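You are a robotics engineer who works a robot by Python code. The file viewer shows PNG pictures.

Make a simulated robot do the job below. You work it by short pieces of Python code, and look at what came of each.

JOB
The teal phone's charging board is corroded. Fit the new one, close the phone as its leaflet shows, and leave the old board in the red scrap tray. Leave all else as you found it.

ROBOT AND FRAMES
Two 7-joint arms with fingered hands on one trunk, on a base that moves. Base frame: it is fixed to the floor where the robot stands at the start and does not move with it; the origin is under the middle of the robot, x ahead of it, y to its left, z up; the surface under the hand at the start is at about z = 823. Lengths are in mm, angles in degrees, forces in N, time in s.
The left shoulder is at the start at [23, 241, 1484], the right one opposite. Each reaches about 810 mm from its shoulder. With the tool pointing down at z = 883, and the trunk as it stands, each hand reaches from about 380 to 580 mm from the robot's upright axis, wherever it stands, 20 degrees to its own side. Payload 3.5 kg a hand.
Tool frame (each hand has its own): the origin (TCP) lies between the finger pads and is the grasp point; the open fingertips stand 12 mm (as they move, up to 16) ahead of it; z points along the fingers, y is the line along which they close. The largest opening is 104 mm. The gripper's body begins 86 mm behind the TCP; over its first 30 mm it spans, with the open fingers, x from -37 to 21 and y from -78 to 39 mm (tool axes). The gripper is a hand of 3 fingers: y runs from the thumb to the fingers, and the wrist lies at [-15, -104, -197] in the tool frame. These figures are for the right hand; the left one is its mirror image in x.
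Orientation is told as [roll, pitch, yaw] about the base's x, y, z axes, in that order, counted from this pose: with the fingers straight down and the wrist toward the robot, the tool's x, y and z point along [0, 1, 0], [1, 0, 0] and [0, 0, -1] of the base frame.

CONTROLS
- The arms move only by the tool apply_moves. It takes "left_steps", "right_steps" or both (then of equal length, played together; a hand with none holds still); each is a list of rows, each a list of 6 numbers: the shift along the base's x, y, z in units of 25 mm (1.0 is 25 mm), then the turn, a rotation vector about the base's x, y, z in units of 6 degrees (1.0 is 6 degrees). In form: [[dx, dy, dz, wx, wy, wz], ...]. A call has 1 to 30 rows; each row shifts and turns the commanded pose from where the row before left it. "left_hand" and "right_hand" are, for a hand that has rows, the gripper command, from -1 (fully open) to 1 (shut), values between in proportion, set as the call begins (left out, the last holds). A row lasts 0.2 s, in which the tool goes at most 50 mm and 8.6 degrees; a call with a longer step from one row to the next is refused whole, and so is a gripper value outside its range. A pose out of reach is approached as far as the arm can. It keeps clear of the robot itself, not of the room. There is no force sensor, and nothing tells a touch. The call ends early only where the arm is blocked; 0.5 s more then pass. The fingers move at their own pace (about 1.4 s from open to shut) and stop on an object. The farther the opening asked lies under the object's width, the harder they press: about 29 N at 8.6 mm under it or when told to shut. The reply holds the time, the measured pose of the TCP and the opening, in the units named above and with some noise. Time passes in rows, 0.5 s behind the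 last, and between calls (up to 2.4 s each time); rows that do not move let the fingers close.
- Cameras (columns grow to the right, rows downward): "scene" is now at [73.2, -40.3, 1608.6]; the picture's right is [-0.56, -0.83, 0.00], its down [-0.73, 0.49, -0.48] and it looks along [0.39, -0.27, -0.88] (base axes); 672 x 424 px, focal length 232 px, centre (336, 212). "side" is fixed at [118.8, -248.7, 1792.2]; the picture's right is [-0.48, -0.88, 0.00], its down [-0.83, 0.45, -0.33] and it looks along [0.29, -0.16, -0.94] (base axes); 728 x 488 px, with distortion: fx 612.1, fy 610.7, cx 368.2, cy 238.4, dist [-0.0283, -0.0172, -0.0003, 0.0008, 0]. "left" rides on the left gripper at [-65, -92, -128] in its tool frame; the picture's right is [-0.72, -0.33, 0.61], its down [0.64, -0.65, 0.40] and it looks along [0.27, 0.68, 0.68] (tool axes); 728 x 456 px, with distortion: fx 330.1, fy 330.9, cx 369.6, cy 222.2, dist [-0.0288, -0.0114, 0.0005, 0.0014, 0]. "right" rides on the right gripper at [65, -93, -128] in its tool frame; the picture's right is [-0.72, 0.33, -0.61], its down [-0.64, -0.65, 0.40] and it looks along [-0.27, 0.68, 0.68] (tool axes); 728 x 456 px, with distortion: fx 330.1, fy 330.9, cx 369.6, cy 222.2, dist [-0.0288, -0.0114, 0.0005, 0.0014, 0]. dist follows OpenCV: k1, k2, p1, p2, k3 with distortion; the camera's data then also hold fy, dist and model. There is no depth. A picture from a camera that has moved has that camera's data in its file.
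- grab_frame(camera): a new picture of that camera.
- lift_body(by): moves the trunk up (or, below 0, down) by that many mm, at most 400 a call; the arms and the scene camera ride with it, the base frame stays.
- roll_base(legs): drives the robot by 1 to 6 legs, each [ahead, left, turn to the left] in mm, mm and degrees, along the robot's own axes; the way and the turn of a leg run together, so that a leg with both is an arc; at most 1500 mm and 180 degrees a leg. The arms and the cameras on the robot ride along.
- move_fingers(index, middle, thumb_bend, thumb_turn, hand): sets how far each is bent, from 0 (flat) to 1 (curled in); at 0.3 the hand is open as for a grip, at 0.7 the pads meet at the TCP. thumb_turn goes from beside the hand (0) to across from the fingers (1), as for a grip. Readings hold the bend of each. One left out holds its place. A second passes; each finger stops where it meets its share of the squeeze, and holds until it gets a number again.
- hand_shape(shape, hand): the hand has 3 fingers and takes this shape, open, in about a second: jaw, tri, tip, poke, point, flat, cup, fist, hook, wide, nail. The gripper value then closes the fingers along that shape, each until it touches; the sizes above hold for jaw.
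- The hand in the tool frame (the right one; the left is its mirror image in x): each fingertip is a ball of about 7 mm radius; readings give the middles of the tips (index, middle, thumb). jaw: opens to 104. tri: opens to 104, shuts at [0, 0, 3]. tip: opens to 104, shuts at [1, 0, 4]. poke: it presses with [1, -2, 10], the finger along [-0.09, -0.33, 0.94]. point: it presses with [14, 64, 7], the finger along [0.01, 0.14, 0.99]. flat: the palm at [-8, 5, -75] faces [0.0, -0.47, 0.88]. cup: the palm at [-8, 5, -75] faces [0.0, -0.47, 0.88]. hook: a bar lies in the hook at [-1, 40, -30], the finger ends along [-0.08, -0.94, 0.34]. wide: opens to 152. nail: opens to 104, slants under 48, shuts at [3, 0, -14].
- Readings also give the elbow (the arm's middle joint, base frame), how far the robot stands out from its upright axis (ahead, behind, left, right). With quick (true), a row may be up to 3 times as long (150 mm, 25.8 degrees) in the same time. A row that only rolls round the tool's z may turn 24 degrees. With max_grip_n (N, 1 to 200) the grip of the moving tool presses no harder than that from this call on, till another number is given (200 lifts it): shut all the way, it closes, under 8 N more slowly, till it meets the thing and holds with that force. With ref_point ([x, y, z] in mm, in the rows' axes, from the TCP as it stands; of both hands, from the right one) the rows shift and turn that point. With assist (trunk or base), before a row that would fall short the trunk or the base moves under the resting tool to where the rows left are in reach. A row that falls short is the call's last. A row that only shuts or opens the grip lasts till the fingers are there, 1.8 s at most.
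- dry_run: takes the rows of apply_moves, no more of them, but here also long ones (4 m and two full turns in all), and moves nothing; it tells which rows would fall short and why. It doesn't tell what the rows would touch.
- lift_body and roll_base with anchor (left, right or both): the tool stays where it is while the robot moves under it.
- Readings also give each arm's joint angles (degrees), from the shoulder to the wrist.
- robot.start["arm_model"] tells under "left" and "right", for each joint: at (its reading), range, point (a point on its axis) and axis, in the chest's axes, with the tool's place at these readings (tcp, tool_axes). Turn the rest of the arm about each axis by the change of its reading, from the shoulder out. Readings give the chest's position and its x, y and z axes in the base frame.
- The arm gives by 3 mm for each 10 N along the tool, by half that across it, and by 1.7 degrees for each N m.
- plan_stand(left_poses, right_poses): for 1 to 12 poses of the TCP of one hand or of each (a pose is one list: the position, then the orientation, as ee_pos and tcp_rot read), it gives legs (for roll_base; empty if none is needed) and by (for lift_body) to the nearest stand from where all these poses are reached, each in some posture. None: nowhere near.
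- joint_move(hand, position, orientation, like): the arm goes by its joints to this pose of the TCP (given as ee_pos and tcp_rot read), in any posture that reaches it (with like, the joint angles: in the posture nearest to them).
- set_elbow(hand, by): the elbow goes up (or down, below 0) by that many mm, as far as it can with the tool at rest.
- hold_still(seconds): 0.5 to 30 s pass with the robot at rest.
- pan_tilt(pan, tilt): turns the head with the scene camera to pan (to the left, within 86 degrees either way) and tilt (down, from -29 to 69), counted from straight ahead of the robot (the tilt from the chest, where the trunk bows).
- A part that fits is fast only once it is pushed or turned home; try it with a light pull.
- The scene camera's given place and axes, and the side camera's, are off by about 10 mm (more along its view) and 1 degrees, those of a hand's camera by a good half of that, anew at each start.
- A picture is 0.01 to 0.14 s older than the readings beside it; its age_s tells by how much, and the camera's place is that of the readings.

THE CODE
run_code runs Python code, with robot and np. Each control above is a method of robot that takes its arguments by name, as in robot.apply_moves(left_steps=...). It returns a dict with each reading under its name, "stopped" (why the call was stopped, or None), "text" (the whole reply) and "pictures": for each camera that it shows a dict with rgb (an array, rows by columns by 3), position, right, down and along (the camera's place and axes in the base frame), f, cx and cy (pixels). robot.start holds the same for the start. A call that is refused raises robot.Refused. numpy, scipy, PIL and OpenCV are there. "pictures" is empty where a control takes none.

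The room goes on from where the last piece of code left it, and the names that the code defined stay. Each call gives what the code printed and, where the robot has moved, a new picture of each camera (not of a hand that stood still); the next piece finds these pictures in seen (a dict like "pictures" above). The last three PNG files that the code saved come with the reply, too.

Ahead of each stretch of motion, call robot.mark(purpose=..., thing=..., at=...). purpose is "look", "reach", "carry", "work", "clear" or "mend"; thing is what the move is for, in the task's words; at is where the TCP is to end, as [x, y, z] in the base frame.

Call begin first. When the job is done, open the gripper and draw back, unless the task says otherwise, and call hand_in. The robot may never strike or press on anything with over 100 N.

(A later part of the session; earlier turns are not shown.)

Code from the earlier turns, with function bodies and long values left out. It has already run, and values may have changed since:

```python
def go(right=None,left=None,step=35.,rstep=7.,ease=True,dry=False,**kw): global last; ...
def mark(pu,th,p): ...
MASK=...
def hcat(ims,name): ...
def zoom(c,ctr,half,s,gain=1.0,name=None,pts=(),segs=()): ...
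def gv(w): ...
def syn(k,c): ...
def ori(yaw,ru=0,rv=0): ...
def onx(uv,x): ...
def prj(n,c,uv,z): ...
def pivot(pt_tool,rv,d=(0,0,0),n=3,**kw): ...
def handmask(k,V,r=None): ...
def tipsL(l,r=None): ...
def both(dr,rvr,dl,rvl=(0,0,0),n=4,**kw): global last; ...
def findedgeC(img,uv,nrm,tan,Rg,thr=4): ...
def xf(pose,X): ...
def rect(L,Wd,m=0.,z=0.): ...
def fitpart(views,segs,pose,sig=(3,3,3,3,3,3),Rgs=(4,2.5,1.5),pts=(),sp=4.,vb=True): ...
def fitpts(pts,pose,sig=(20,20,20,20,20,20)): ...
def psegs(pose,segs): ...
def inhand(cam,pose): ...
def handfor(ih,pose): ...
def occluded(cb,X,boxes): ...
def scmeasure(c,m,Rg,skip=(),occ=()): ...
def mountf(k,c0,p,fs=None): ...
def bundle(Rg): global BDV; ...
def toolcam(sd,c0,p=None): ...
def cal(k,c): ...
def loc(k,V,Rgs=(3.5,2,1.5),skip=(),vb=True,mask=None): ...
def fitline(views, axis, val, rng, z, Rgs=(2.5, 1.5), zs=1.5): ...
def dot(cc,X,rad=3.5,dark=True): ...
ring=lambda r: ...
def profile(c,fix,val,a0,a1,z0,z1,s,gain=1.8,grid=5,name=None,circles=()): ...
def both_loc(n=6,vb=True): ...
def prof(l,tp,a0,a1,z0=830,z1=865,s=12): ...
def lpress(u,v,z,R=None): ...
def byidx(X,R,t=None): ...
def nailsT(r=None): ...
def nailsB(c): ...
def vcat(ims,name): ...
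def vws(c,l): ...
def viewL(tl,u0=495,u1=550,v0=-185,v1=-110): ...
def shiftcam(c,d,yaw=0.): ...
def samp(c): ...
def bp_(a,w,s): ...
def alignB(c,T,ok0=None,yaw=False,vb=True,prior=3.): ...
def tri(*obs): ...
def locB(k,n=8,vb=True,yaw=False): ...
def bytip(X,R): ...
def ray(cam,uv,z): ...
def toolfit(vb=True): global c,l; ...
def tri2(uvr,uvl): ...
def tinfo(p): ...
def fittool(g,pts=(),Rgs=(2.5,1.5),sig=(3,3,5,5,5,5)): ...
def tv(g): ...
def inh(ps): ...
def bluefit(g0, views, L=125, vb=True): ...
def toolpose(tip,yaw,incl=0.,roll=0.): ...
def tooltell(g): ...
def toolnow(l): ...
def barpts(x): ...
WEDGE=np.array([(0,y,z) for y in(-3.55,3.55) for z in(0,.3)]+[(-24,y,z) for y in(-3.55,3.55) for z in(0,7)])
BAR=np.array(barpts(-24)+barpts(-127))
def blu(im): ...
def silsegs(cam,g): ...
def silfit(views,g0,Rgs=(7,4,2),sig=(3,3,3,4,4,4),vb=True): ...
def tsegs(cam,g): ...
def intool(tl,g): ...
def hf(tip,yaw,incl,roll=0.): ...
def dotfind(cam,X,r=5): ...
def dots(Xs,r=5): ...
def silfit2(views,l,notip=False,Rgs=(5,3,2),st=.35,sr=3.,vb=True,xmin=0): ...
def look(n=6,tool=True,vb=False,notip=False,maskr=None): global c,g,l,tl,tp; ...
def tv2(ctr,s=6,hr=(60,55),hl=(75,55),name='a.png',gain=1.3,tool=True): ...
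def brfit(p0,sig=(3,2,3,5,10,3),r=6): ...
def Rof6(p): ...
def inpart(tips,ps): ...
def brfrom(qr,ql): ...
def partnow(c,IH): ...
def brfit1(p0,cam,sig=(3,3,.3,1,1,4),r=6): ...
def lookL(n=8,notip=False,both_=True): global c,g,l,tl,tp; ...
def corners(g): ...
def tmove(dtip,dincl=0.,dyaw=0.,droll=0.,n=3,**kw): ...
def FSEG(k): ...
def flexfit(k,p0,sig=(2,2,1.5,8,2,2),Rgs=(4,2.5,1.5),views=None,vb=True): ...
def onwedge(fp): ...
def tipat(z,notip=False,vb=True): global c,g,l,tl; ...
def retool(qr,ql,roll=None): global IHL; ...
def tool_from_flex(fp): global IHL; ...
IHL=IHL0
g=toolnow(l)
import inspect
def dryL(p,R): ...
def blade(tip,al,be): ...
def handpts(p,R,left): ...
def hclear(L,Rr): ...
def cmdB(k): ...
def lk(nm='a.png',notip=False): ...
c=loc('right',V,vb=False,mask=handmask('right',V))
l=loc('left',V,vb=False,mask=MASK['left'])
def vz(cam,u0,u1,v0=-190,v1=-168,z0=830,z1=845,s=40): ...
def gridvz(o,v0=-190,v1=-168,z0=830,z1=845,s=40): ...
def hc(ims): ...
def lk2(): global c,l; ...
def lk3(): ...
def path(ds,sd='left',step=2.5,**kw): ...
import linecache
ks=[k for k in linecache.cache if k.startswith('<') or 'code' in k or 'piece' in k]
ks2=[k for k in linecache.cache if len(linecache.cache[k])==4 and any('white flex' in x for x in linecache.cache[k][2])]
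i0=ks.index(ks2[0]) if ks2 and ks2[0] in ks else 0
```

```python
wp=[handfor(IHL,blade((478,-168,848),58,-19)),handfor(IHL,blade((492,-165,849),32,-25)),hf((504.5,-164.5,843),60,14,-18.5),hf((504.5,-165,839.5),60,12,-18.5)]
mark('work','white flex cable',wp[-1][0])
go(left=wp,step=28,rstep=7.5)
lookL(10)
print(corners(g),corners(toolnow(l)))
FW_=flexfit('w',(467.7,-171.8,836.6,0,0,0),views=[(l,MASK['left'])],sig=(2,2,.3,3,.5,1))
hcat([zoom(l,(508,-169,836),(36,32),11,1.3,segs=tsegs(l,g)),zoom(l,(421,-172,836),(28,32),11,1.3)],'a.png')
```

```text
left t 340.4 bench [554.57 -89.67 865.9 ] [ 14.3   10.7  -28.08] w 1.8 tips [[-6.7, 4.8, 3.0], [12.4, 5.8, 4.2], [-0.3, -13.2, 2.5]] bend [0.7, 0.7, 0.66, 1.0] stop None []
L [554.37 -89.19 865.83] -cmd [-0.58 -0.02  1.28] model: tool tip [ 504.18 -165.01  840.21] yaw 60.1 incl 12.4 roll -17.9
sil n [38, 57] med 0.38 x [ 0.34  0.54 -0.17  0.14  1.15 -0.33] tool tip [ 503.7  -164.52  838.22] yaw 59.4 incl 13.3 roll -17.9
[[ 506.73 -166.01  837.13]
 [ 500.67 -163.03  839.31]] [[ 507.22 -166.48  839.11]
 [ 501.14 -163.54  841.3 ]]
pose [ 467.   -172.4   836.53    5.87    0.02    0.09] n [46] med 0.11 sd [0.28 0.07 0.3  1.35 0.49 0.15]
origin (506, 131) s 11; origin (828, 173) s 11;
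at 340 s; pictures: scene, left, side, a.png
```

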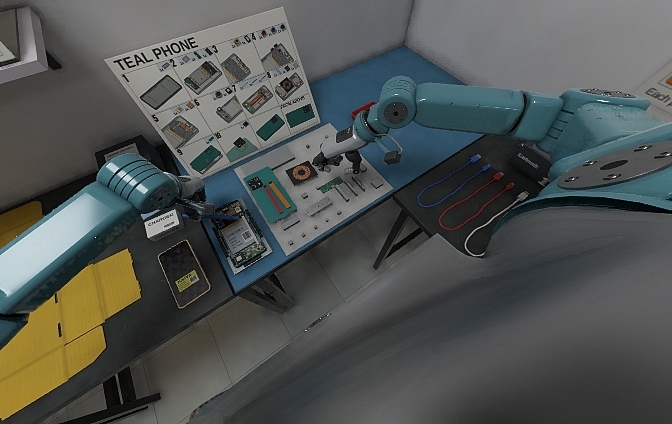

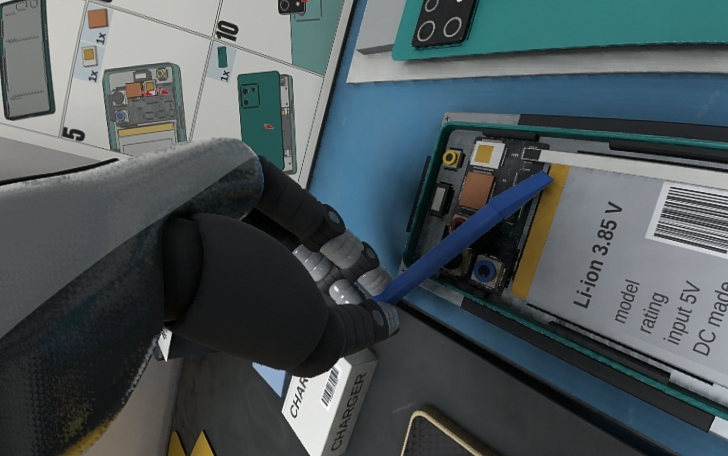

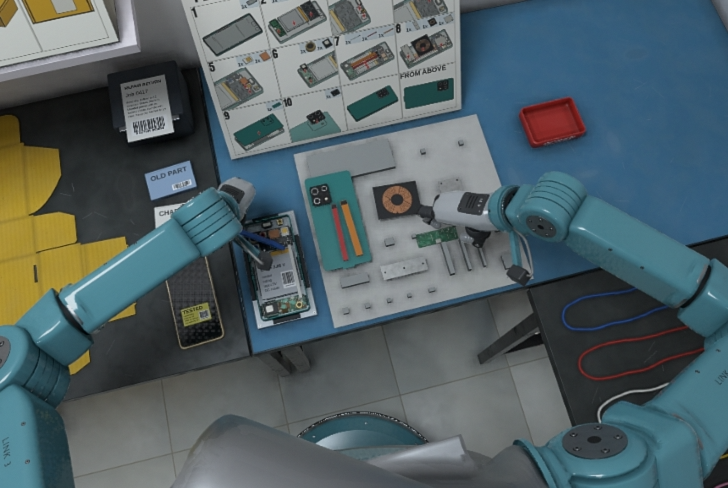

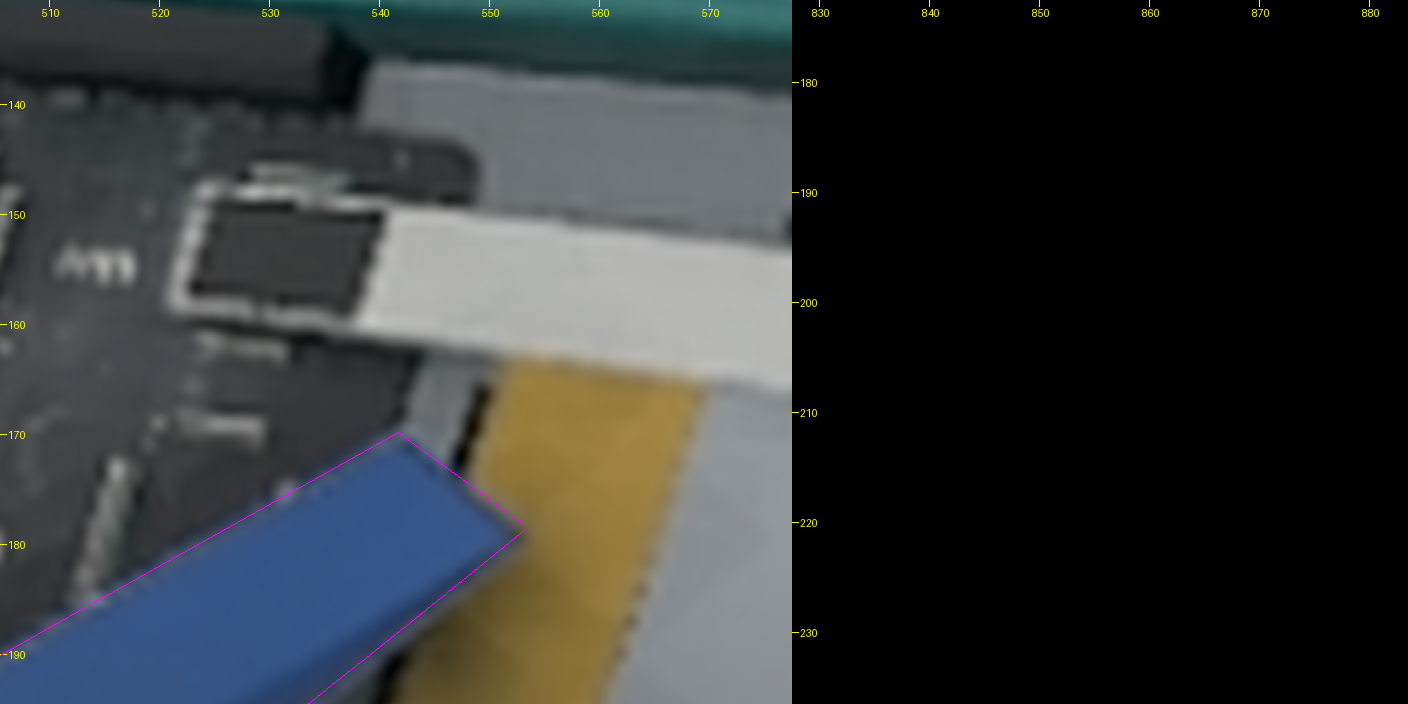

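```python
pL,RL=cmdB('left'); Lt=(pL+[1.6,-1.6,-2.4],RL); Rt_=(np.array([492,-268,885.]),ori(90))
print(hclear(Lt,Rt_))
mark('reach','white flex cable',Rt_[0])
go(left=[Lt],right=[Rt_],step=32,right_hand=gv(24))
look(10); print(corners(g),corners(toolnow(l)))
hcat([zoom(l,(508,-169,836),(30,28),12,1.3,segs=tsegs(l,g)),zoom(c,(506,-169,836),(28,28),12,1.3,segs=tsegs(c,g))],'a.png')
```

```text
(np.float64(64.0), (np.int64(7), np.int64(3)), array([ 450., -140.,  986.]), array([ 500., -258.,  985.]))
right t 342.3 bench [ 491.41 -266.6   883.6 ] [ 0.    0.1  89.82] w 24.6 tips [[1.7, 19.5, -14.3], [-9.1, -3.5, -46.2], [3.5, -21.0, -16.1]] bend [0.71, 0.93, 0.5, 1.0] stop None []
left t 342.3 bench [557.9 -92.1 862.1] [ 14.4   10.8  -28.08] w 1.8 tips [[-6.7, 4.8, 3.0], [12.4, 5.8, 4.2], [-0.3, -13.2, 2.5]] bend [0.7, 0.7, 0.66, 1.0] stop None []
R [ 491.6  -267.04  883.77] idx [ 489.94 -247.51  898.03] th [ 488.03 -288.    899.91] | L [557.3  -91.35 861.39] -cmd [ 0.75 -0.58 -0.76]
sil n [7, 60] med 0.32 x [ 0.04  0.28  0.1   0.05  0.03 -0.84] tool tip [ 506.24 -166.78  836.08] yaw 59.4 incl 12.2 roll -18.0
[[ 509.25 -168.29  834.98]
 [ 503.22 -165.27  837.18]] [[ 510.24 -168.66  834.6 ]
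 [ 504.15 -165.73  836.78]]
origin (514, 139) s 12; origin (352, 183) s 12;
at 342 s; pictures: scene, right, left, side, a.png
```

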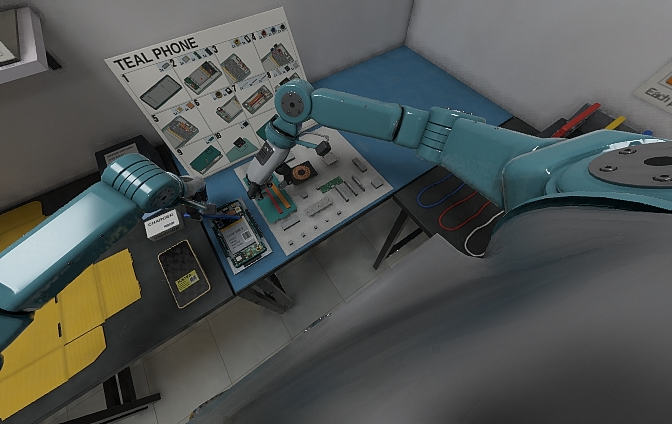

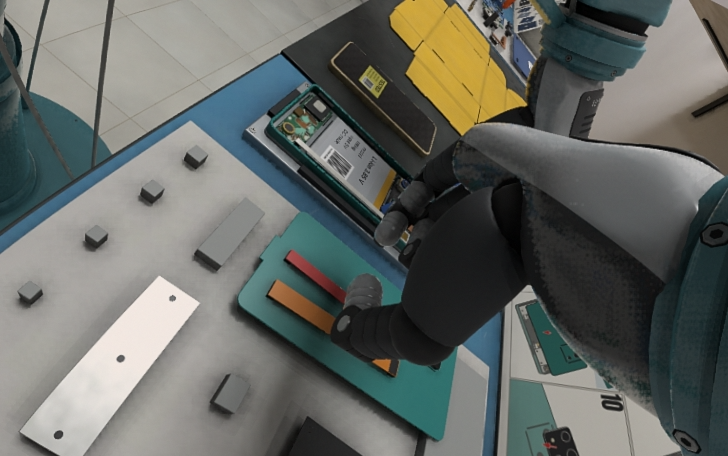

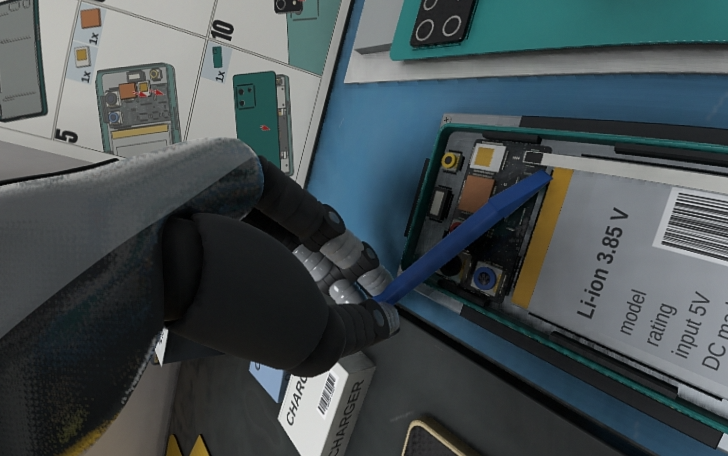

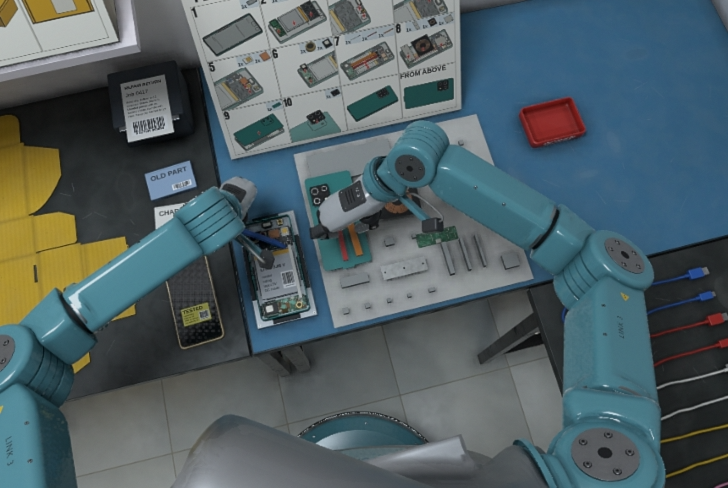

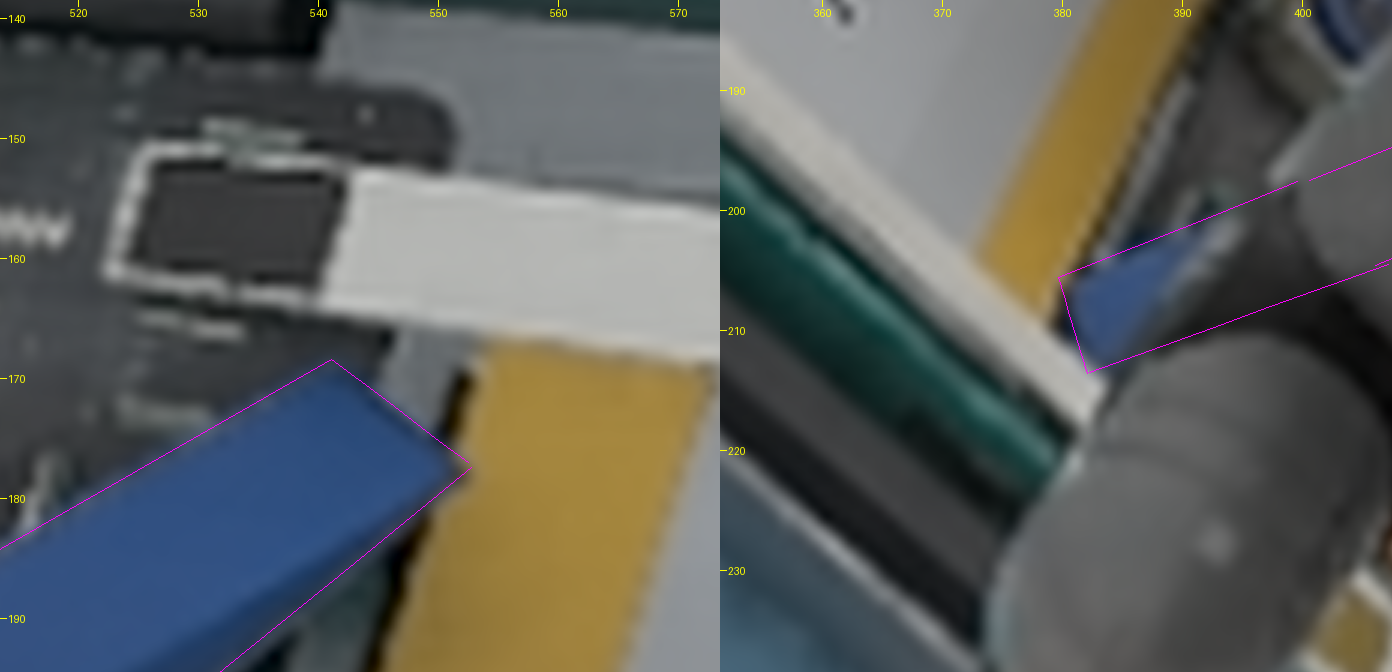

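```python
path([(-1.1,-3.7,-.3)],step=2)
look(10,notip=True); print(corners(g),corners(toolnow(l)))
hcat([zoom(l,(508,-169,836),(30,28),12,1.3,segs=tsegs(l,g)),zoom(c,(506,-169,836),(28,28),12,1.3)],'a.png')
```

```text
left t 343.2 bench [555.96 -94.16 862.  ] [ 14.3   10.8  -28.08] w 1.8 tips [[-6.7, 4.8, 3.0], [12.4, 5.8, 4.2], [-0.3, -13.2, 2.5]] bend [0.7, 0.7, 0.66, 1.0] stop None []
R [ 491.58 -267.17  883.81] idx [ 489.94 -247.64  898.08] th [ 487.94 -288.13  899.93] | L [555.82 -94.98 861.68] -cmd [ 0.36 -0.51 -0.17]
sil n [4, 54] med 0.32 x [ 0.18  0.16  0.04  0.21 -1.22 -1.35] tool tip [ 504.16 -170.82  838.47] yaw 59.3 incl 10.8 roll -18.0
[[ 507.17 -172.36  837.37]
 [ 501.16 -169.27  839.57]] [[ 508.72 -172.27  834.88]
 [ 502.63 -169.33  837.07]]
origin (508, 147) s 12; origin (352, 183) s 12;
at 343 s; pictures: scene, left, side, a.png
```

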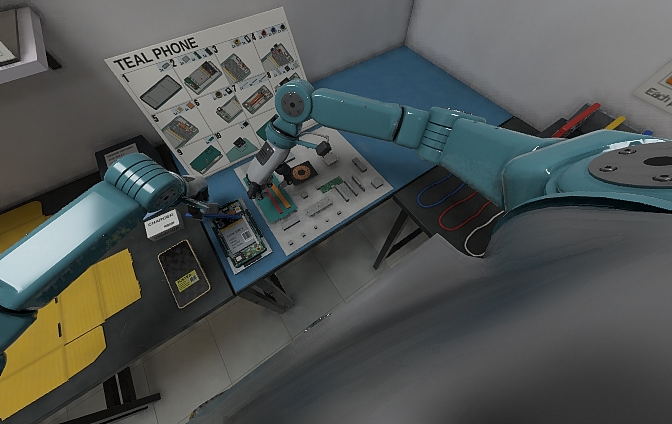

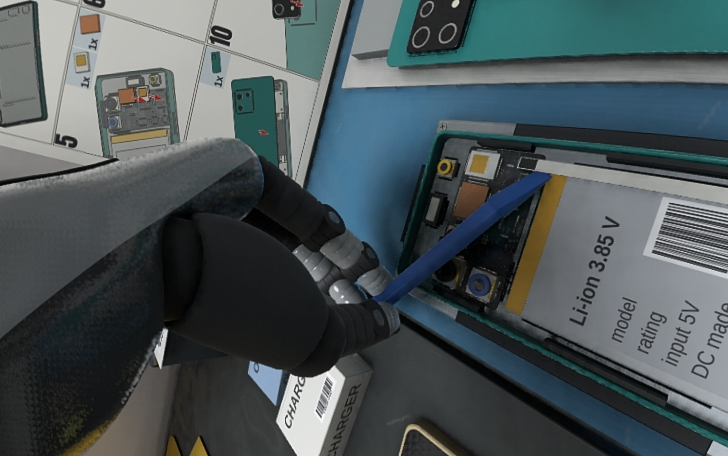

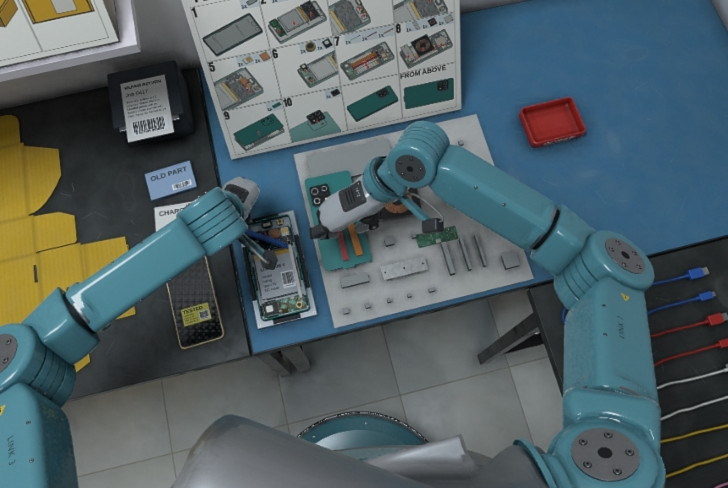

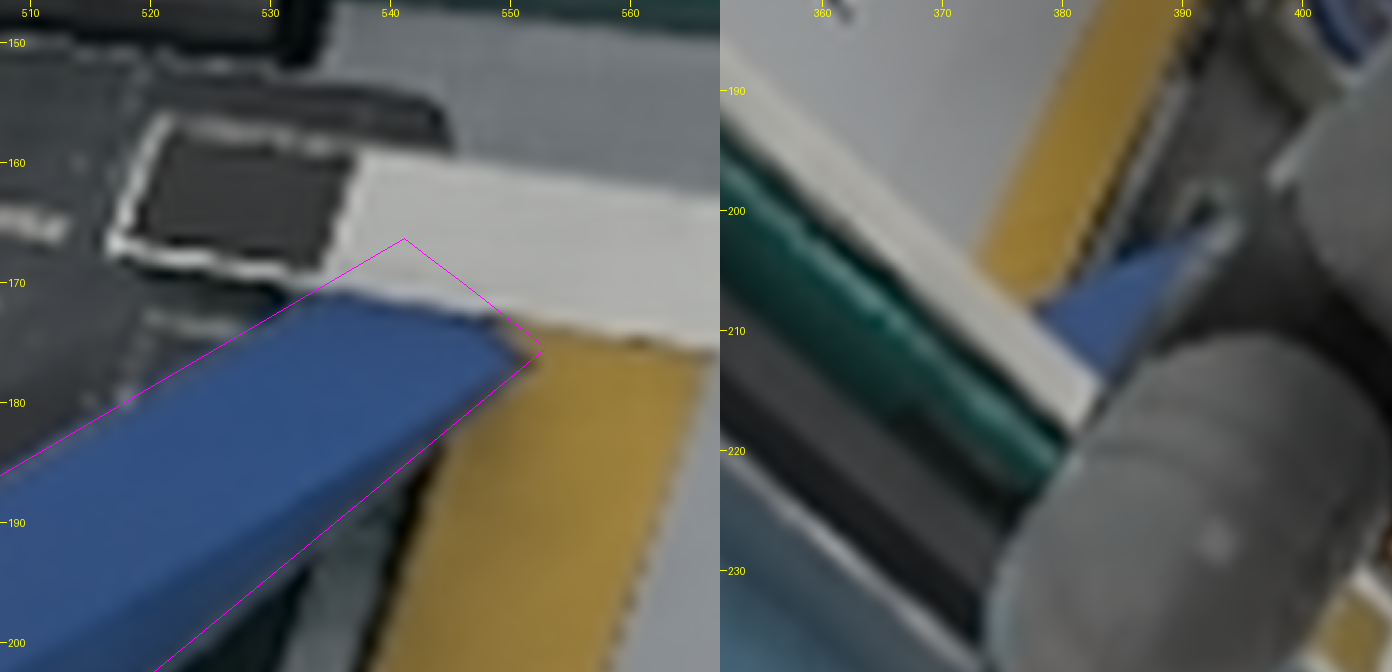

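```python
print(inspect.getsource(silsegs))
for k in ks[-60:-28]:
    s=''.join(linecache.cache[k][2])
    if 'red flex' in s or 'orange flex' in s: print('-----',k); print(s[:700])
fp=flexfit('w',(467.1,-172.8,836.6,8,0,0),sig=(2,2,1,10,1,1)); 
```

```text
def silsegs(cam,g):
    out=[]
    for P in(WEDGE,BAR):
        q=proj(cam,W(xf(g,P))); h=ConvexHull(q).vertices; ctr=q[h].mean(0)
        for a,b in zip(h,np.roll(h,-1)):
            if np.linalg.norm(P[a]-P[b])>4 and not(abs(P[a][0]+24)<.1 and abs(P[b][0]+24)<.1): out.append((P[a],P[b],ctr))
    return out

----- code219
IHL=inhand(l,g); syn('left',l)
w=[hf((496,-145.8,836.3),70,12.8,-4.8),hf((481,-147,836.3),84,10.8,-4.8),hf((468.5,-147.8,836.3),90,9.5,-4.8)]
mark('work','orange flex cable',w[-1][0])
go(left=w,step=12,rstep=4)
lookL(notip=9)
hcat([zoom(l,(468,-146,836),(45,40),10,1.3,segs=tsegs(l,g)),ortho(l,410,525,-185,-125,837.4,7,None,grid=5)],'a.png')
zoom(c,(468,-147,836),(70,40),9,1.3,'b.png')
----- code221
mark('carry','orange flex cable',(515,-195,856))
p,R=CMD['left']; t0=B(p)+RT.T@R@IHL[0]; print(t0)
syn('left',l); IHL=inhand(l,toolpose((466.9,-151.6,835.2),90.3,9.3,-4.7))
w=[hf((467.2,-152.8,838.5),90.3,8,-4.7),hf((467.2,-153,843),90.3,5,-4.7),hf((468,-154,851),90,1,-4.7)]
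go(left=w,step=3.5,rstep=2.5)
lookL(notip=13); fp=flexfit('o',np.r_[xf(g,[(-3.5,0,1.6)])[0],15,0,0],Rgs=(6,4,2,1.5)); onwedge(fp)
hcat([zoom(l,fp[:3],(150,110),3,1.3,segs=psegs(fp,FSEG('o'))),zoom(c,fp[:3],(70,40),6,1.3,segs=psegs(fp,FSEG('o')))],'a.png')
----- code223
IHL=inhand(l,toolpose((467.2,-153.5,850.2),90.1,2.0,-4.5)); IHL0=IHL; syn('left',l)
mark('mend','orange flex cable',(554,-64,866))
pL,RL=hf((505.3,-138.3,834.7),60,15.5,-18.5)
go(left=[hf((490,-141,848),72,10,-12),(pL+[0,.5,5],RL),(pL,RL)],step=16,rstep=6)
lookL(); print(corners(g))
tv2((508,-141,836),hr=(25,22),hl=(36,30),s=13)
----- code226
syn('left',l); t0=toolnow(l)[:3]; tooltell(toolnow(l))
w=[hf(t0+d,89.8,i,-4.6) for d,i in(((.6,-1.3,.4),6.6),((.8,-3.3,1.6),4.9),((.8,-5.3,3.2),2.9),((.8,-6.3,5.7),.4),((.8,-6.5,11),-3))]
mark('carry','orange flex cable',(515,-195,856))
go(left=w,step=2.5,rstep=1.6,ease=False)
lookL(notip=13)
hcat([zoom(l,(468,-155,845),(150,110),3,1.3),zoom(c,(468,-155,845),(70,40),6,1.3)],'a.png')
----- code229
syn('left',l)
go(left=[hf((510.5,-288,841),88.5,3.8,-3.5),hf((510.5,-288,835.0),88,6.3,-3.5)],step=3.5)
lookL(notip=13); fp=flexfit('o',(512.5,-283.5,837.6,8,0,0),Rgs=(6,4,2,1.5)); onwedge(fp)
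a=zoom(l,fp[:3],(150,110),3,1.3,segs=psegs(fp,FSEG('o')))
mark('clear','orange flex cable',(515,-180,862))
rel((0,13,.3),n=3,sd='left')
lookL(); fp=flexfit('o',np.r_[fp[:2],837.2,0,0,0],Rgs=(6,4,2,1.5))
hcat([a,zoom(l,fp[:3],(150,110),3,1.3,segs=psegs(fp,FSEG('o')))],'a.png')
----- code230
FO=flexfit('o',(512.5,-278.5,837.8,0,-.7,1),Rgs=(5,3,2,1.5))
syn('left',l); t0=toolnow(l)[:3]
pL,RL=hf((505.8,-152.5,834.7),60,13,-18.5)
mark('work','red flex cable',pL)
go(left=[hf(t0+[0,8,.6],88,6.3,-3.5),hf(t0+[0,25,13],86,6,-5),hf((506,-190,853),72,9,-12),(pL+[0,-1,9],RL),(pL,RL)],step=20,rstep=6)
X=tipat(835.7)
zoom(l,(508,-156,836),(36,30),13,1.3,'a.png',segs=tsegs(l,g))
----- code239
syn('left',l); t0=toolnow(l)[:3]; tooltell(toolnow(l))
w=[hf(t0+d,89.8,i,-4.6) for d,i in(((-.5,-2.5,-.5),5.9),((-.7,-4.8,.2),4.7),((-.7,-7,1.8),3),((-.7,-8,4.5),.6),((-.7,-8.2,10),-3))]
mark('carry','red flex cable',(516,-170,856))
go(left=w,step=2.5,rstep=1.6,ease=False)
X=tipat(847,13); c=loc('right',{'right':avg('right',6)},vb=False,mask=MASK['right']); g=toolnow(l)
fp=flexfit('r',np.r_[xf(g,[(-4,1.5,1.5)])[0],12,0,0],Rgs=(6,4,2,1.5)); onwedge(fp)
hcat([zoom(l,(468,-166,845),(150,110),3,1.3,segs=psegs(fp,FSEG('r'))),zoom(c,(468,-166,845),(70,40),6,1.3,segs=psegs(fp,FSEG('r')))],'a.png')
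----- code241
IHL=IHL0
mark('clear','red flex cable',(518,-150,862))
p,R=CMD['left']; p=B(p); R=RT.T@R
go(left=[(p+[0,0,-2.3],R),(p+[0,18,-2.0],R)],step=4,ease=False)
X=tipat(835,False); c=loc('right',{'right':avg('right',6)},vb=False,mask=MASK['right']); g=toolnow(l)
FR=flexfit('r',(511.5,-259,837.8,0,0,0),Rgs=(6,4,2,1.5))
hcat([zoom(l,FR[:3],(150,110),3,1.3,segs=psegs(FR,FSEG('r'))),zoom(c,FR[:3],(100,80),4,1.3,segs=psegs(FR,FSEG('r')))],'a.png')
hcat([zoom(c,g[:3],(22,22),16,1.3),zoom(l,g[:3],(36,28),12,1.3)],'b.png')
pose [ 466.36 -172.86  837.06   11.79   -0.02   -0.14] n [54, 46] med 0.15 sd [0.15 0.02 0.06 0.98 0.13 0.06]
at 343 s; pictures: none, as the robot has not moved
```

```python
print(WEDGE,BAR)
print(fp, xf(fp,[(40,2.6,-.6),(40,-2.6,-.6),(-47,2.6,-.6),(-47,-2.6,-.6)]))
m=toolnow(l); print(xf(m,WEDGE))
zoom(l,(450,235),(120,90),5,1.5,'a.png',segs=tsegs(l,m))
```

```text
[[  0.    -3.55   0.  ]
 [  0.    -3.55   0.3 ]
 [  0.     3.55   0.  ]
 [  0.     3.55   0.3 ]
 [-24.    -3.55   0.  ]
 [-24.    -3.55   7.  ]
 [-24.     3.55   0.  ]
 [-24.     3.55   7.  ]] [[ -24.      3.5     5.7 ]
 [ -24.      3.33    6.35]
 [ -24.      2.85    6.83]
 [ -24.      2.2     7.  ]
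 [ -24.     -2.2     7.  ]
 [ -24.     -2.85    6.83]
 [ -24.     -3.33    6.35]
 [ -24.     -3.5     5.7 ]
 [ -24.     -3.5     1.3 ]
 [ -24.     -3.33    0.65]
 [ -24.     -2.85    0.17]
 [ -24.     -2.2     0.  ]
 [ -24.      2.2     0.  ]
 [ -24.      2.85    0.17]
 [ -24.      3.33    0.65]
 [ -24.      3.5     1.3 ]
 [-127.      3.5     5.7 ]
 [-127.      3.33    6.35]
 [-127.      2.85    6.83]
 [-127.      2.2     7.  ]
 [-127.     -2.2     7.  ]
 [-127.     -2.85    6.83]
 [-127.     -3.33    6.35]
 [-127.     -3.5     5.7 ]
 [-127.     -3.5     1.3 ]
 [-127.     -3.33    0.65]
 [-127.     -2.85    0.17]
 [-127.     -2.2     0.  ]
 [-127.      2.2     0.  ]
 [-127.      2.85    0.17]
 [-127.      3.33    0.65]
 [-127.      3.5     1.3 ]]
[ 466.36 -172.86  837.06   11.79   -0.02   -0.14] [[ 506.37 -170.29  837.02]
 [ 506.36 -175.38  835.95]
 [ 419.37 -170.07  837.  ]
 [ 419.36 -175.16  835.94]]
[[ 502.63 -169.33  837.07]
 [ 502.69 -169.43  837.35]
 [ 508.72 -172.27  834.88]
 [ 508.77 -172.37  835.16]
 [ 514.3  -149.    842.23]
 [ 515.5  -151.34  848.71]
 [ 520.38 -151.94  840.04]
 [ 521.59 -154.27  846.52]]
origin (330, 145) s 5;
at 343 s; pictures: a.png
```

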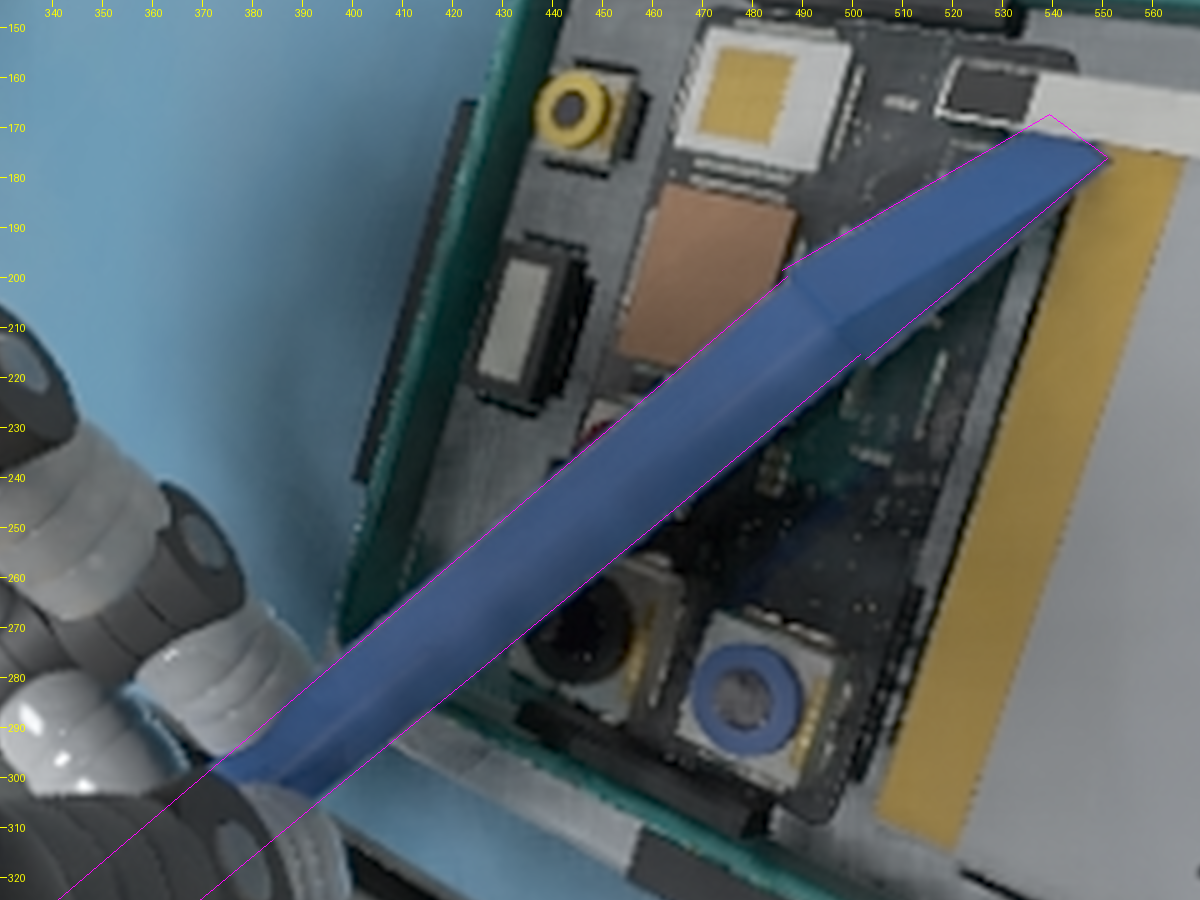

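```python
mark('work','white flex cable',(535,-84,852))
syn('left',l)
go(left=[hf((505.7,-171.0,835.9),62,10,-9),hf((505.5,-171.8,835.8),70,7.3,-4.6)],step=6,rstep=3.5,ease=False)
def fl(notip=True,p0=None):
    global fp
    look(10,notip=notip); m=toolnow(l); print('  model',corners(m).round(2).tolist(),'fit',corners(g).round(2).tolist())
    fp=flexfit('w',fp if p0 is None else p0,sig=(2,2,2,10,3,2),Rgs=(5,3,2,1.5))
    hcat([zoom(l,m[:3],(34,30),11,1.3,segs=tsegs(l,g)+psegs(fp,FSEG('w'))),zoom(c,m[:3],(28,30),11,1.3,segs=psegs(fp,FSEG('w')))],'a.png')
fl()
```

```text
left t 345.0 bench [542.78 -88.13 853.9 ] [  9.    -2.7  -21.58] w 1.8 tips [[-6.7, 4.8, 3.0], [12.4, 5.8, 4.2], [-0.3, -13.2, 2.5]] bend [0.7, 0.7, 0.66, 1.0] stop None []
R [ 491.66 -267.19  883.84] idx [ 490.03 -247.66  898.11] th [ 488.03 -288.15  899.97] | L [540.34 -86.92 854.51] -cmd [-0.8  -0.58 -0.02]
sil n [6, 53] med 0.30 x [ 0.24  0.14  0.13  0.2  -0.65 -0.9 ] tool tip [ 502.55 -172.02  837.22] yaw 68.6 incl 6.5 roll -4.5
  model [[507.19, -173.27, 835.67], [500.53, -170.85, 836.23]] fit [[505.85, -173.29, 836.94], [499.24, -170.76, 837.49]]
pose [ 467.02 -173.5   837.34   17.75   -0.08   -0.32] n [55, 49] med 0.12 sd [0.17 0.02 0.05 0.65 0.1  0.06]
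origin (511, 142) s 11; origin (349, 182) s 11;
at 345 s; pictures: scene, left, side, a.png
```

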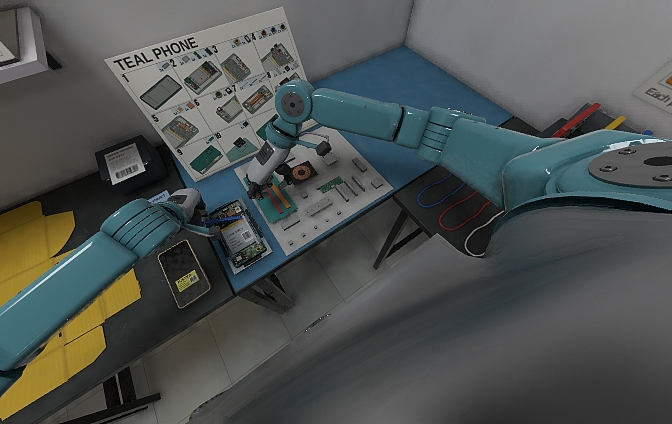

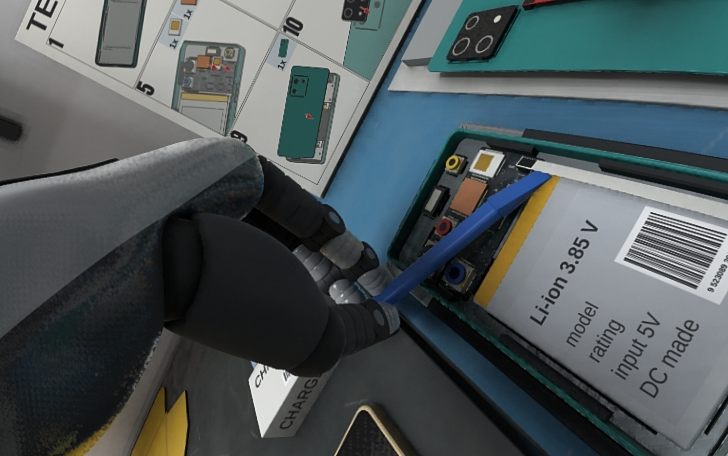

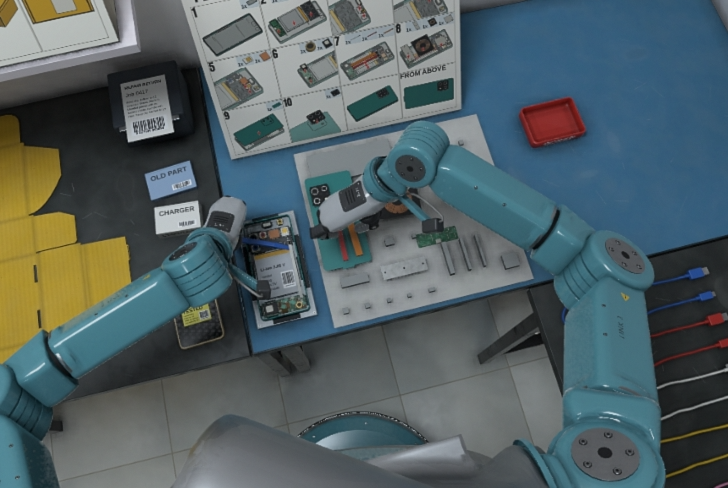

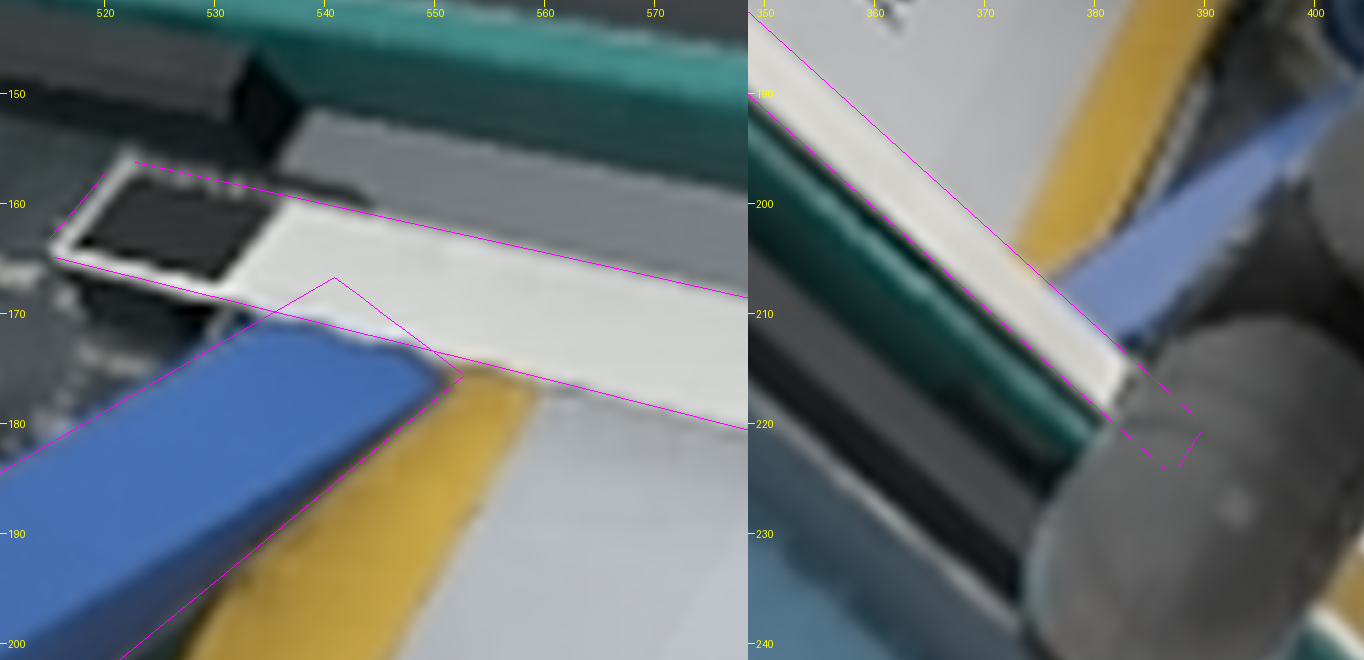

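```python
syn('left',l)
go(left=[hf((504.3,-172.8,835.8),78,5.5,-4.6),hf((504.6,-173.9,835.7),87,4.3,-4.6)],step=7,rstep=4,ease=False)
fl()
```

```text
left t 346.5 bench [515.47 -81.08 849.2 ] [ 6.2  -2.8  -3.68] w 1.8 tips [[-6.7, 4.8, 3.0], [12.4, 5.8, 4.2], [-0.3, -13.2, 2.5]] bend [0.7, 0.7, 0.66, 1.0] stop None []
R [ 491.59 -267.16  883.7 ] idx [ 489.96 -247.64  897.97] th [ 487.96 -288.12  899.82] | L [514.11 -80.81 849.24] -cmd [ 0.37  0.09 -0.33]
sil n [55, 42] med 0.43 x [ 0.46  0.84 -0.5   0.28 -0.93  0.02] tool tip [ 506.31 -174.47  836.34] yaw 87.3 incl 3.4 roll -4.3
  model [[508.92, -174.0, 835.12], [501.85, -173.71, 835.7]] fit [[509.85, -174.62, 836.08], [502.78, -174.32, 836.61]]
pose [ 466.27 -172.74  840.27   32.45   -0.1     0.03] n [38, 47] med 0.09 sd [0.18 0.02 0.07 0.68 0.15 0.08]
origin (511, 142) s 11; origin (349, 184) s 11;
at 347 s; pictures: scene, left, side, a.png
```

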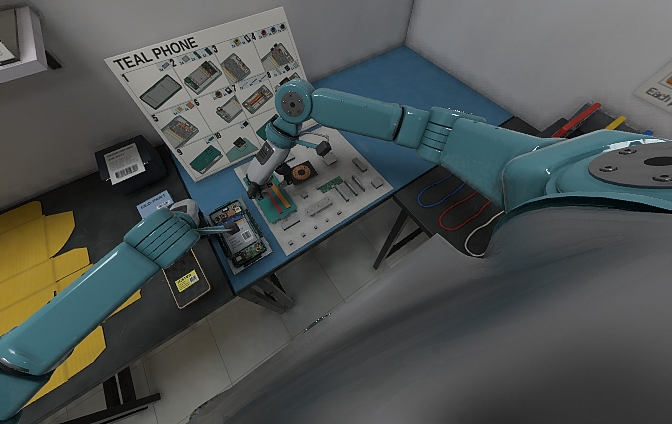

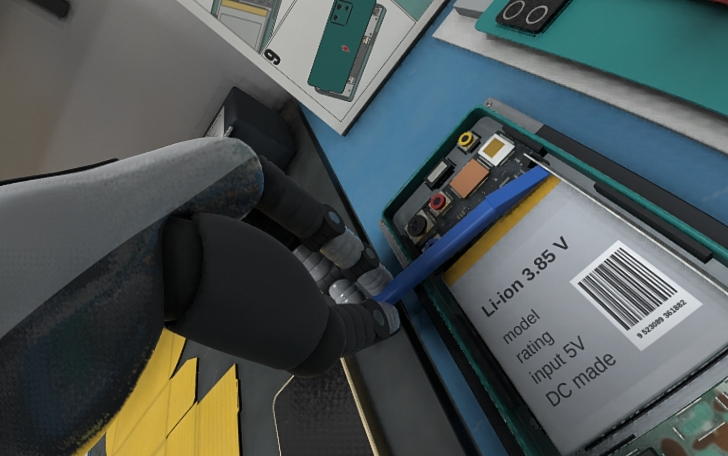

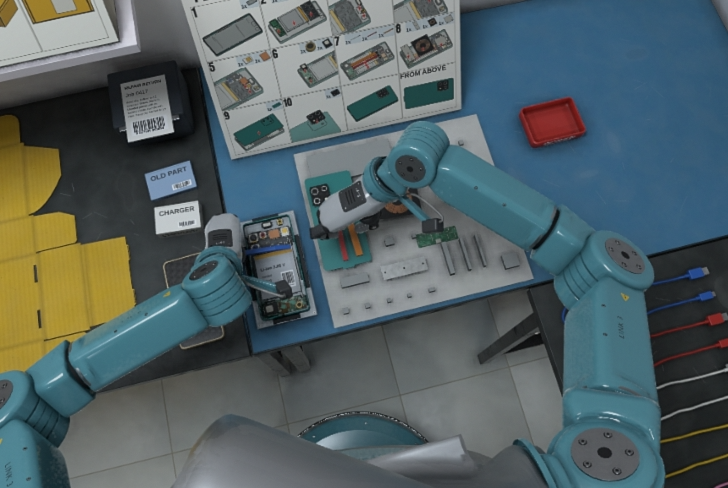

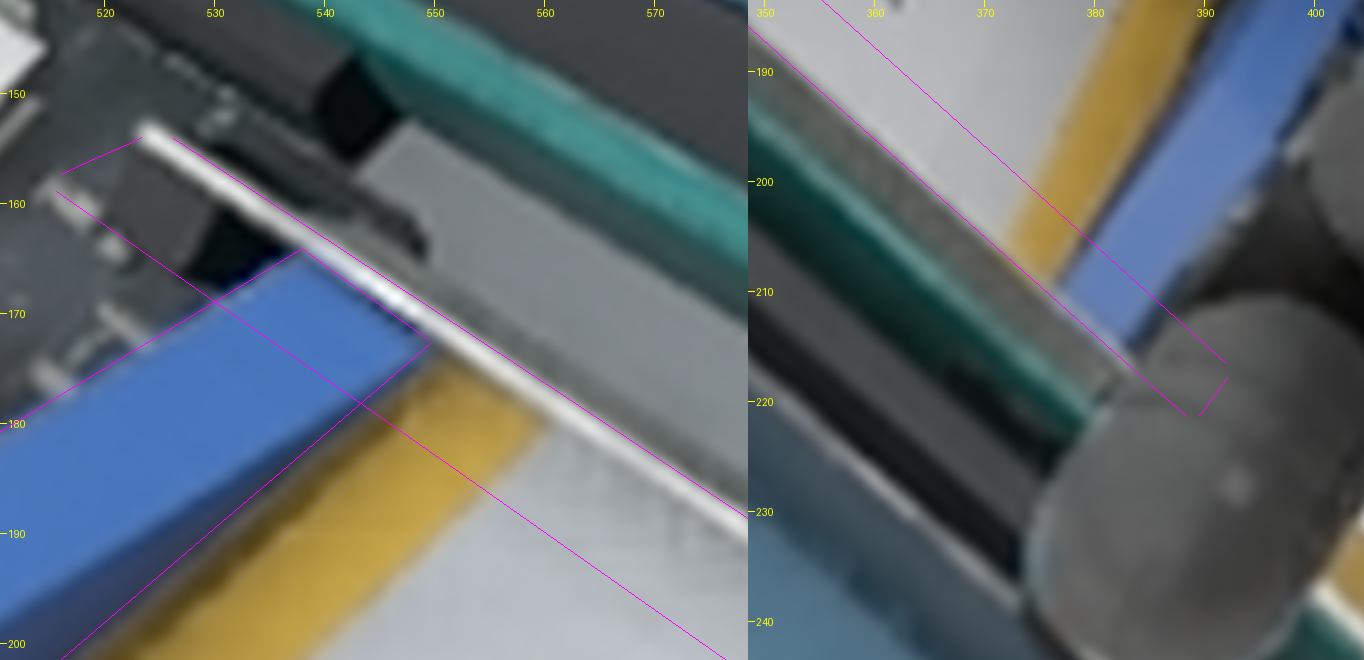

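```python
look(20,tool=False)
A=vz(l,455,475,-184,-166,830,843); Bq=vz(c,455,475,-184,-166,830,843)
kw=dict(v0=-184,v1=-166,z0=830,z1=843)
hcat([gridvz(A,**kw),gridvz(Bq,**kw)],'a.png')
A2=vz(l,419,422.5,-184,-166,830,843); B2=vz(c,419,422.5,-184,-166,830,843)
hcat([gridvz(vz(l,512,515.5,-184,-166,830,843),**kw),gridvz(B2,**kw)],'b.png')
hcat([zoom(c,(421,-174,836),(20,20),16,1.5),zoom(l,(513,-174,836),(20,20),16,1.5)],'c.png')
```

```text
R [ 491.58 -267.14  883.69] idx [ 489.95 -247.61  897.96] th [ 487.95 -288.1   899.81] | L [514.12 -80.82 849.23] -cmd [ 0.37  0.09 -0.33]
origin (278, 124) s 16; origin (512, 142) s 16;
at 347 s; pictures: a.png, b.png, c.png
```

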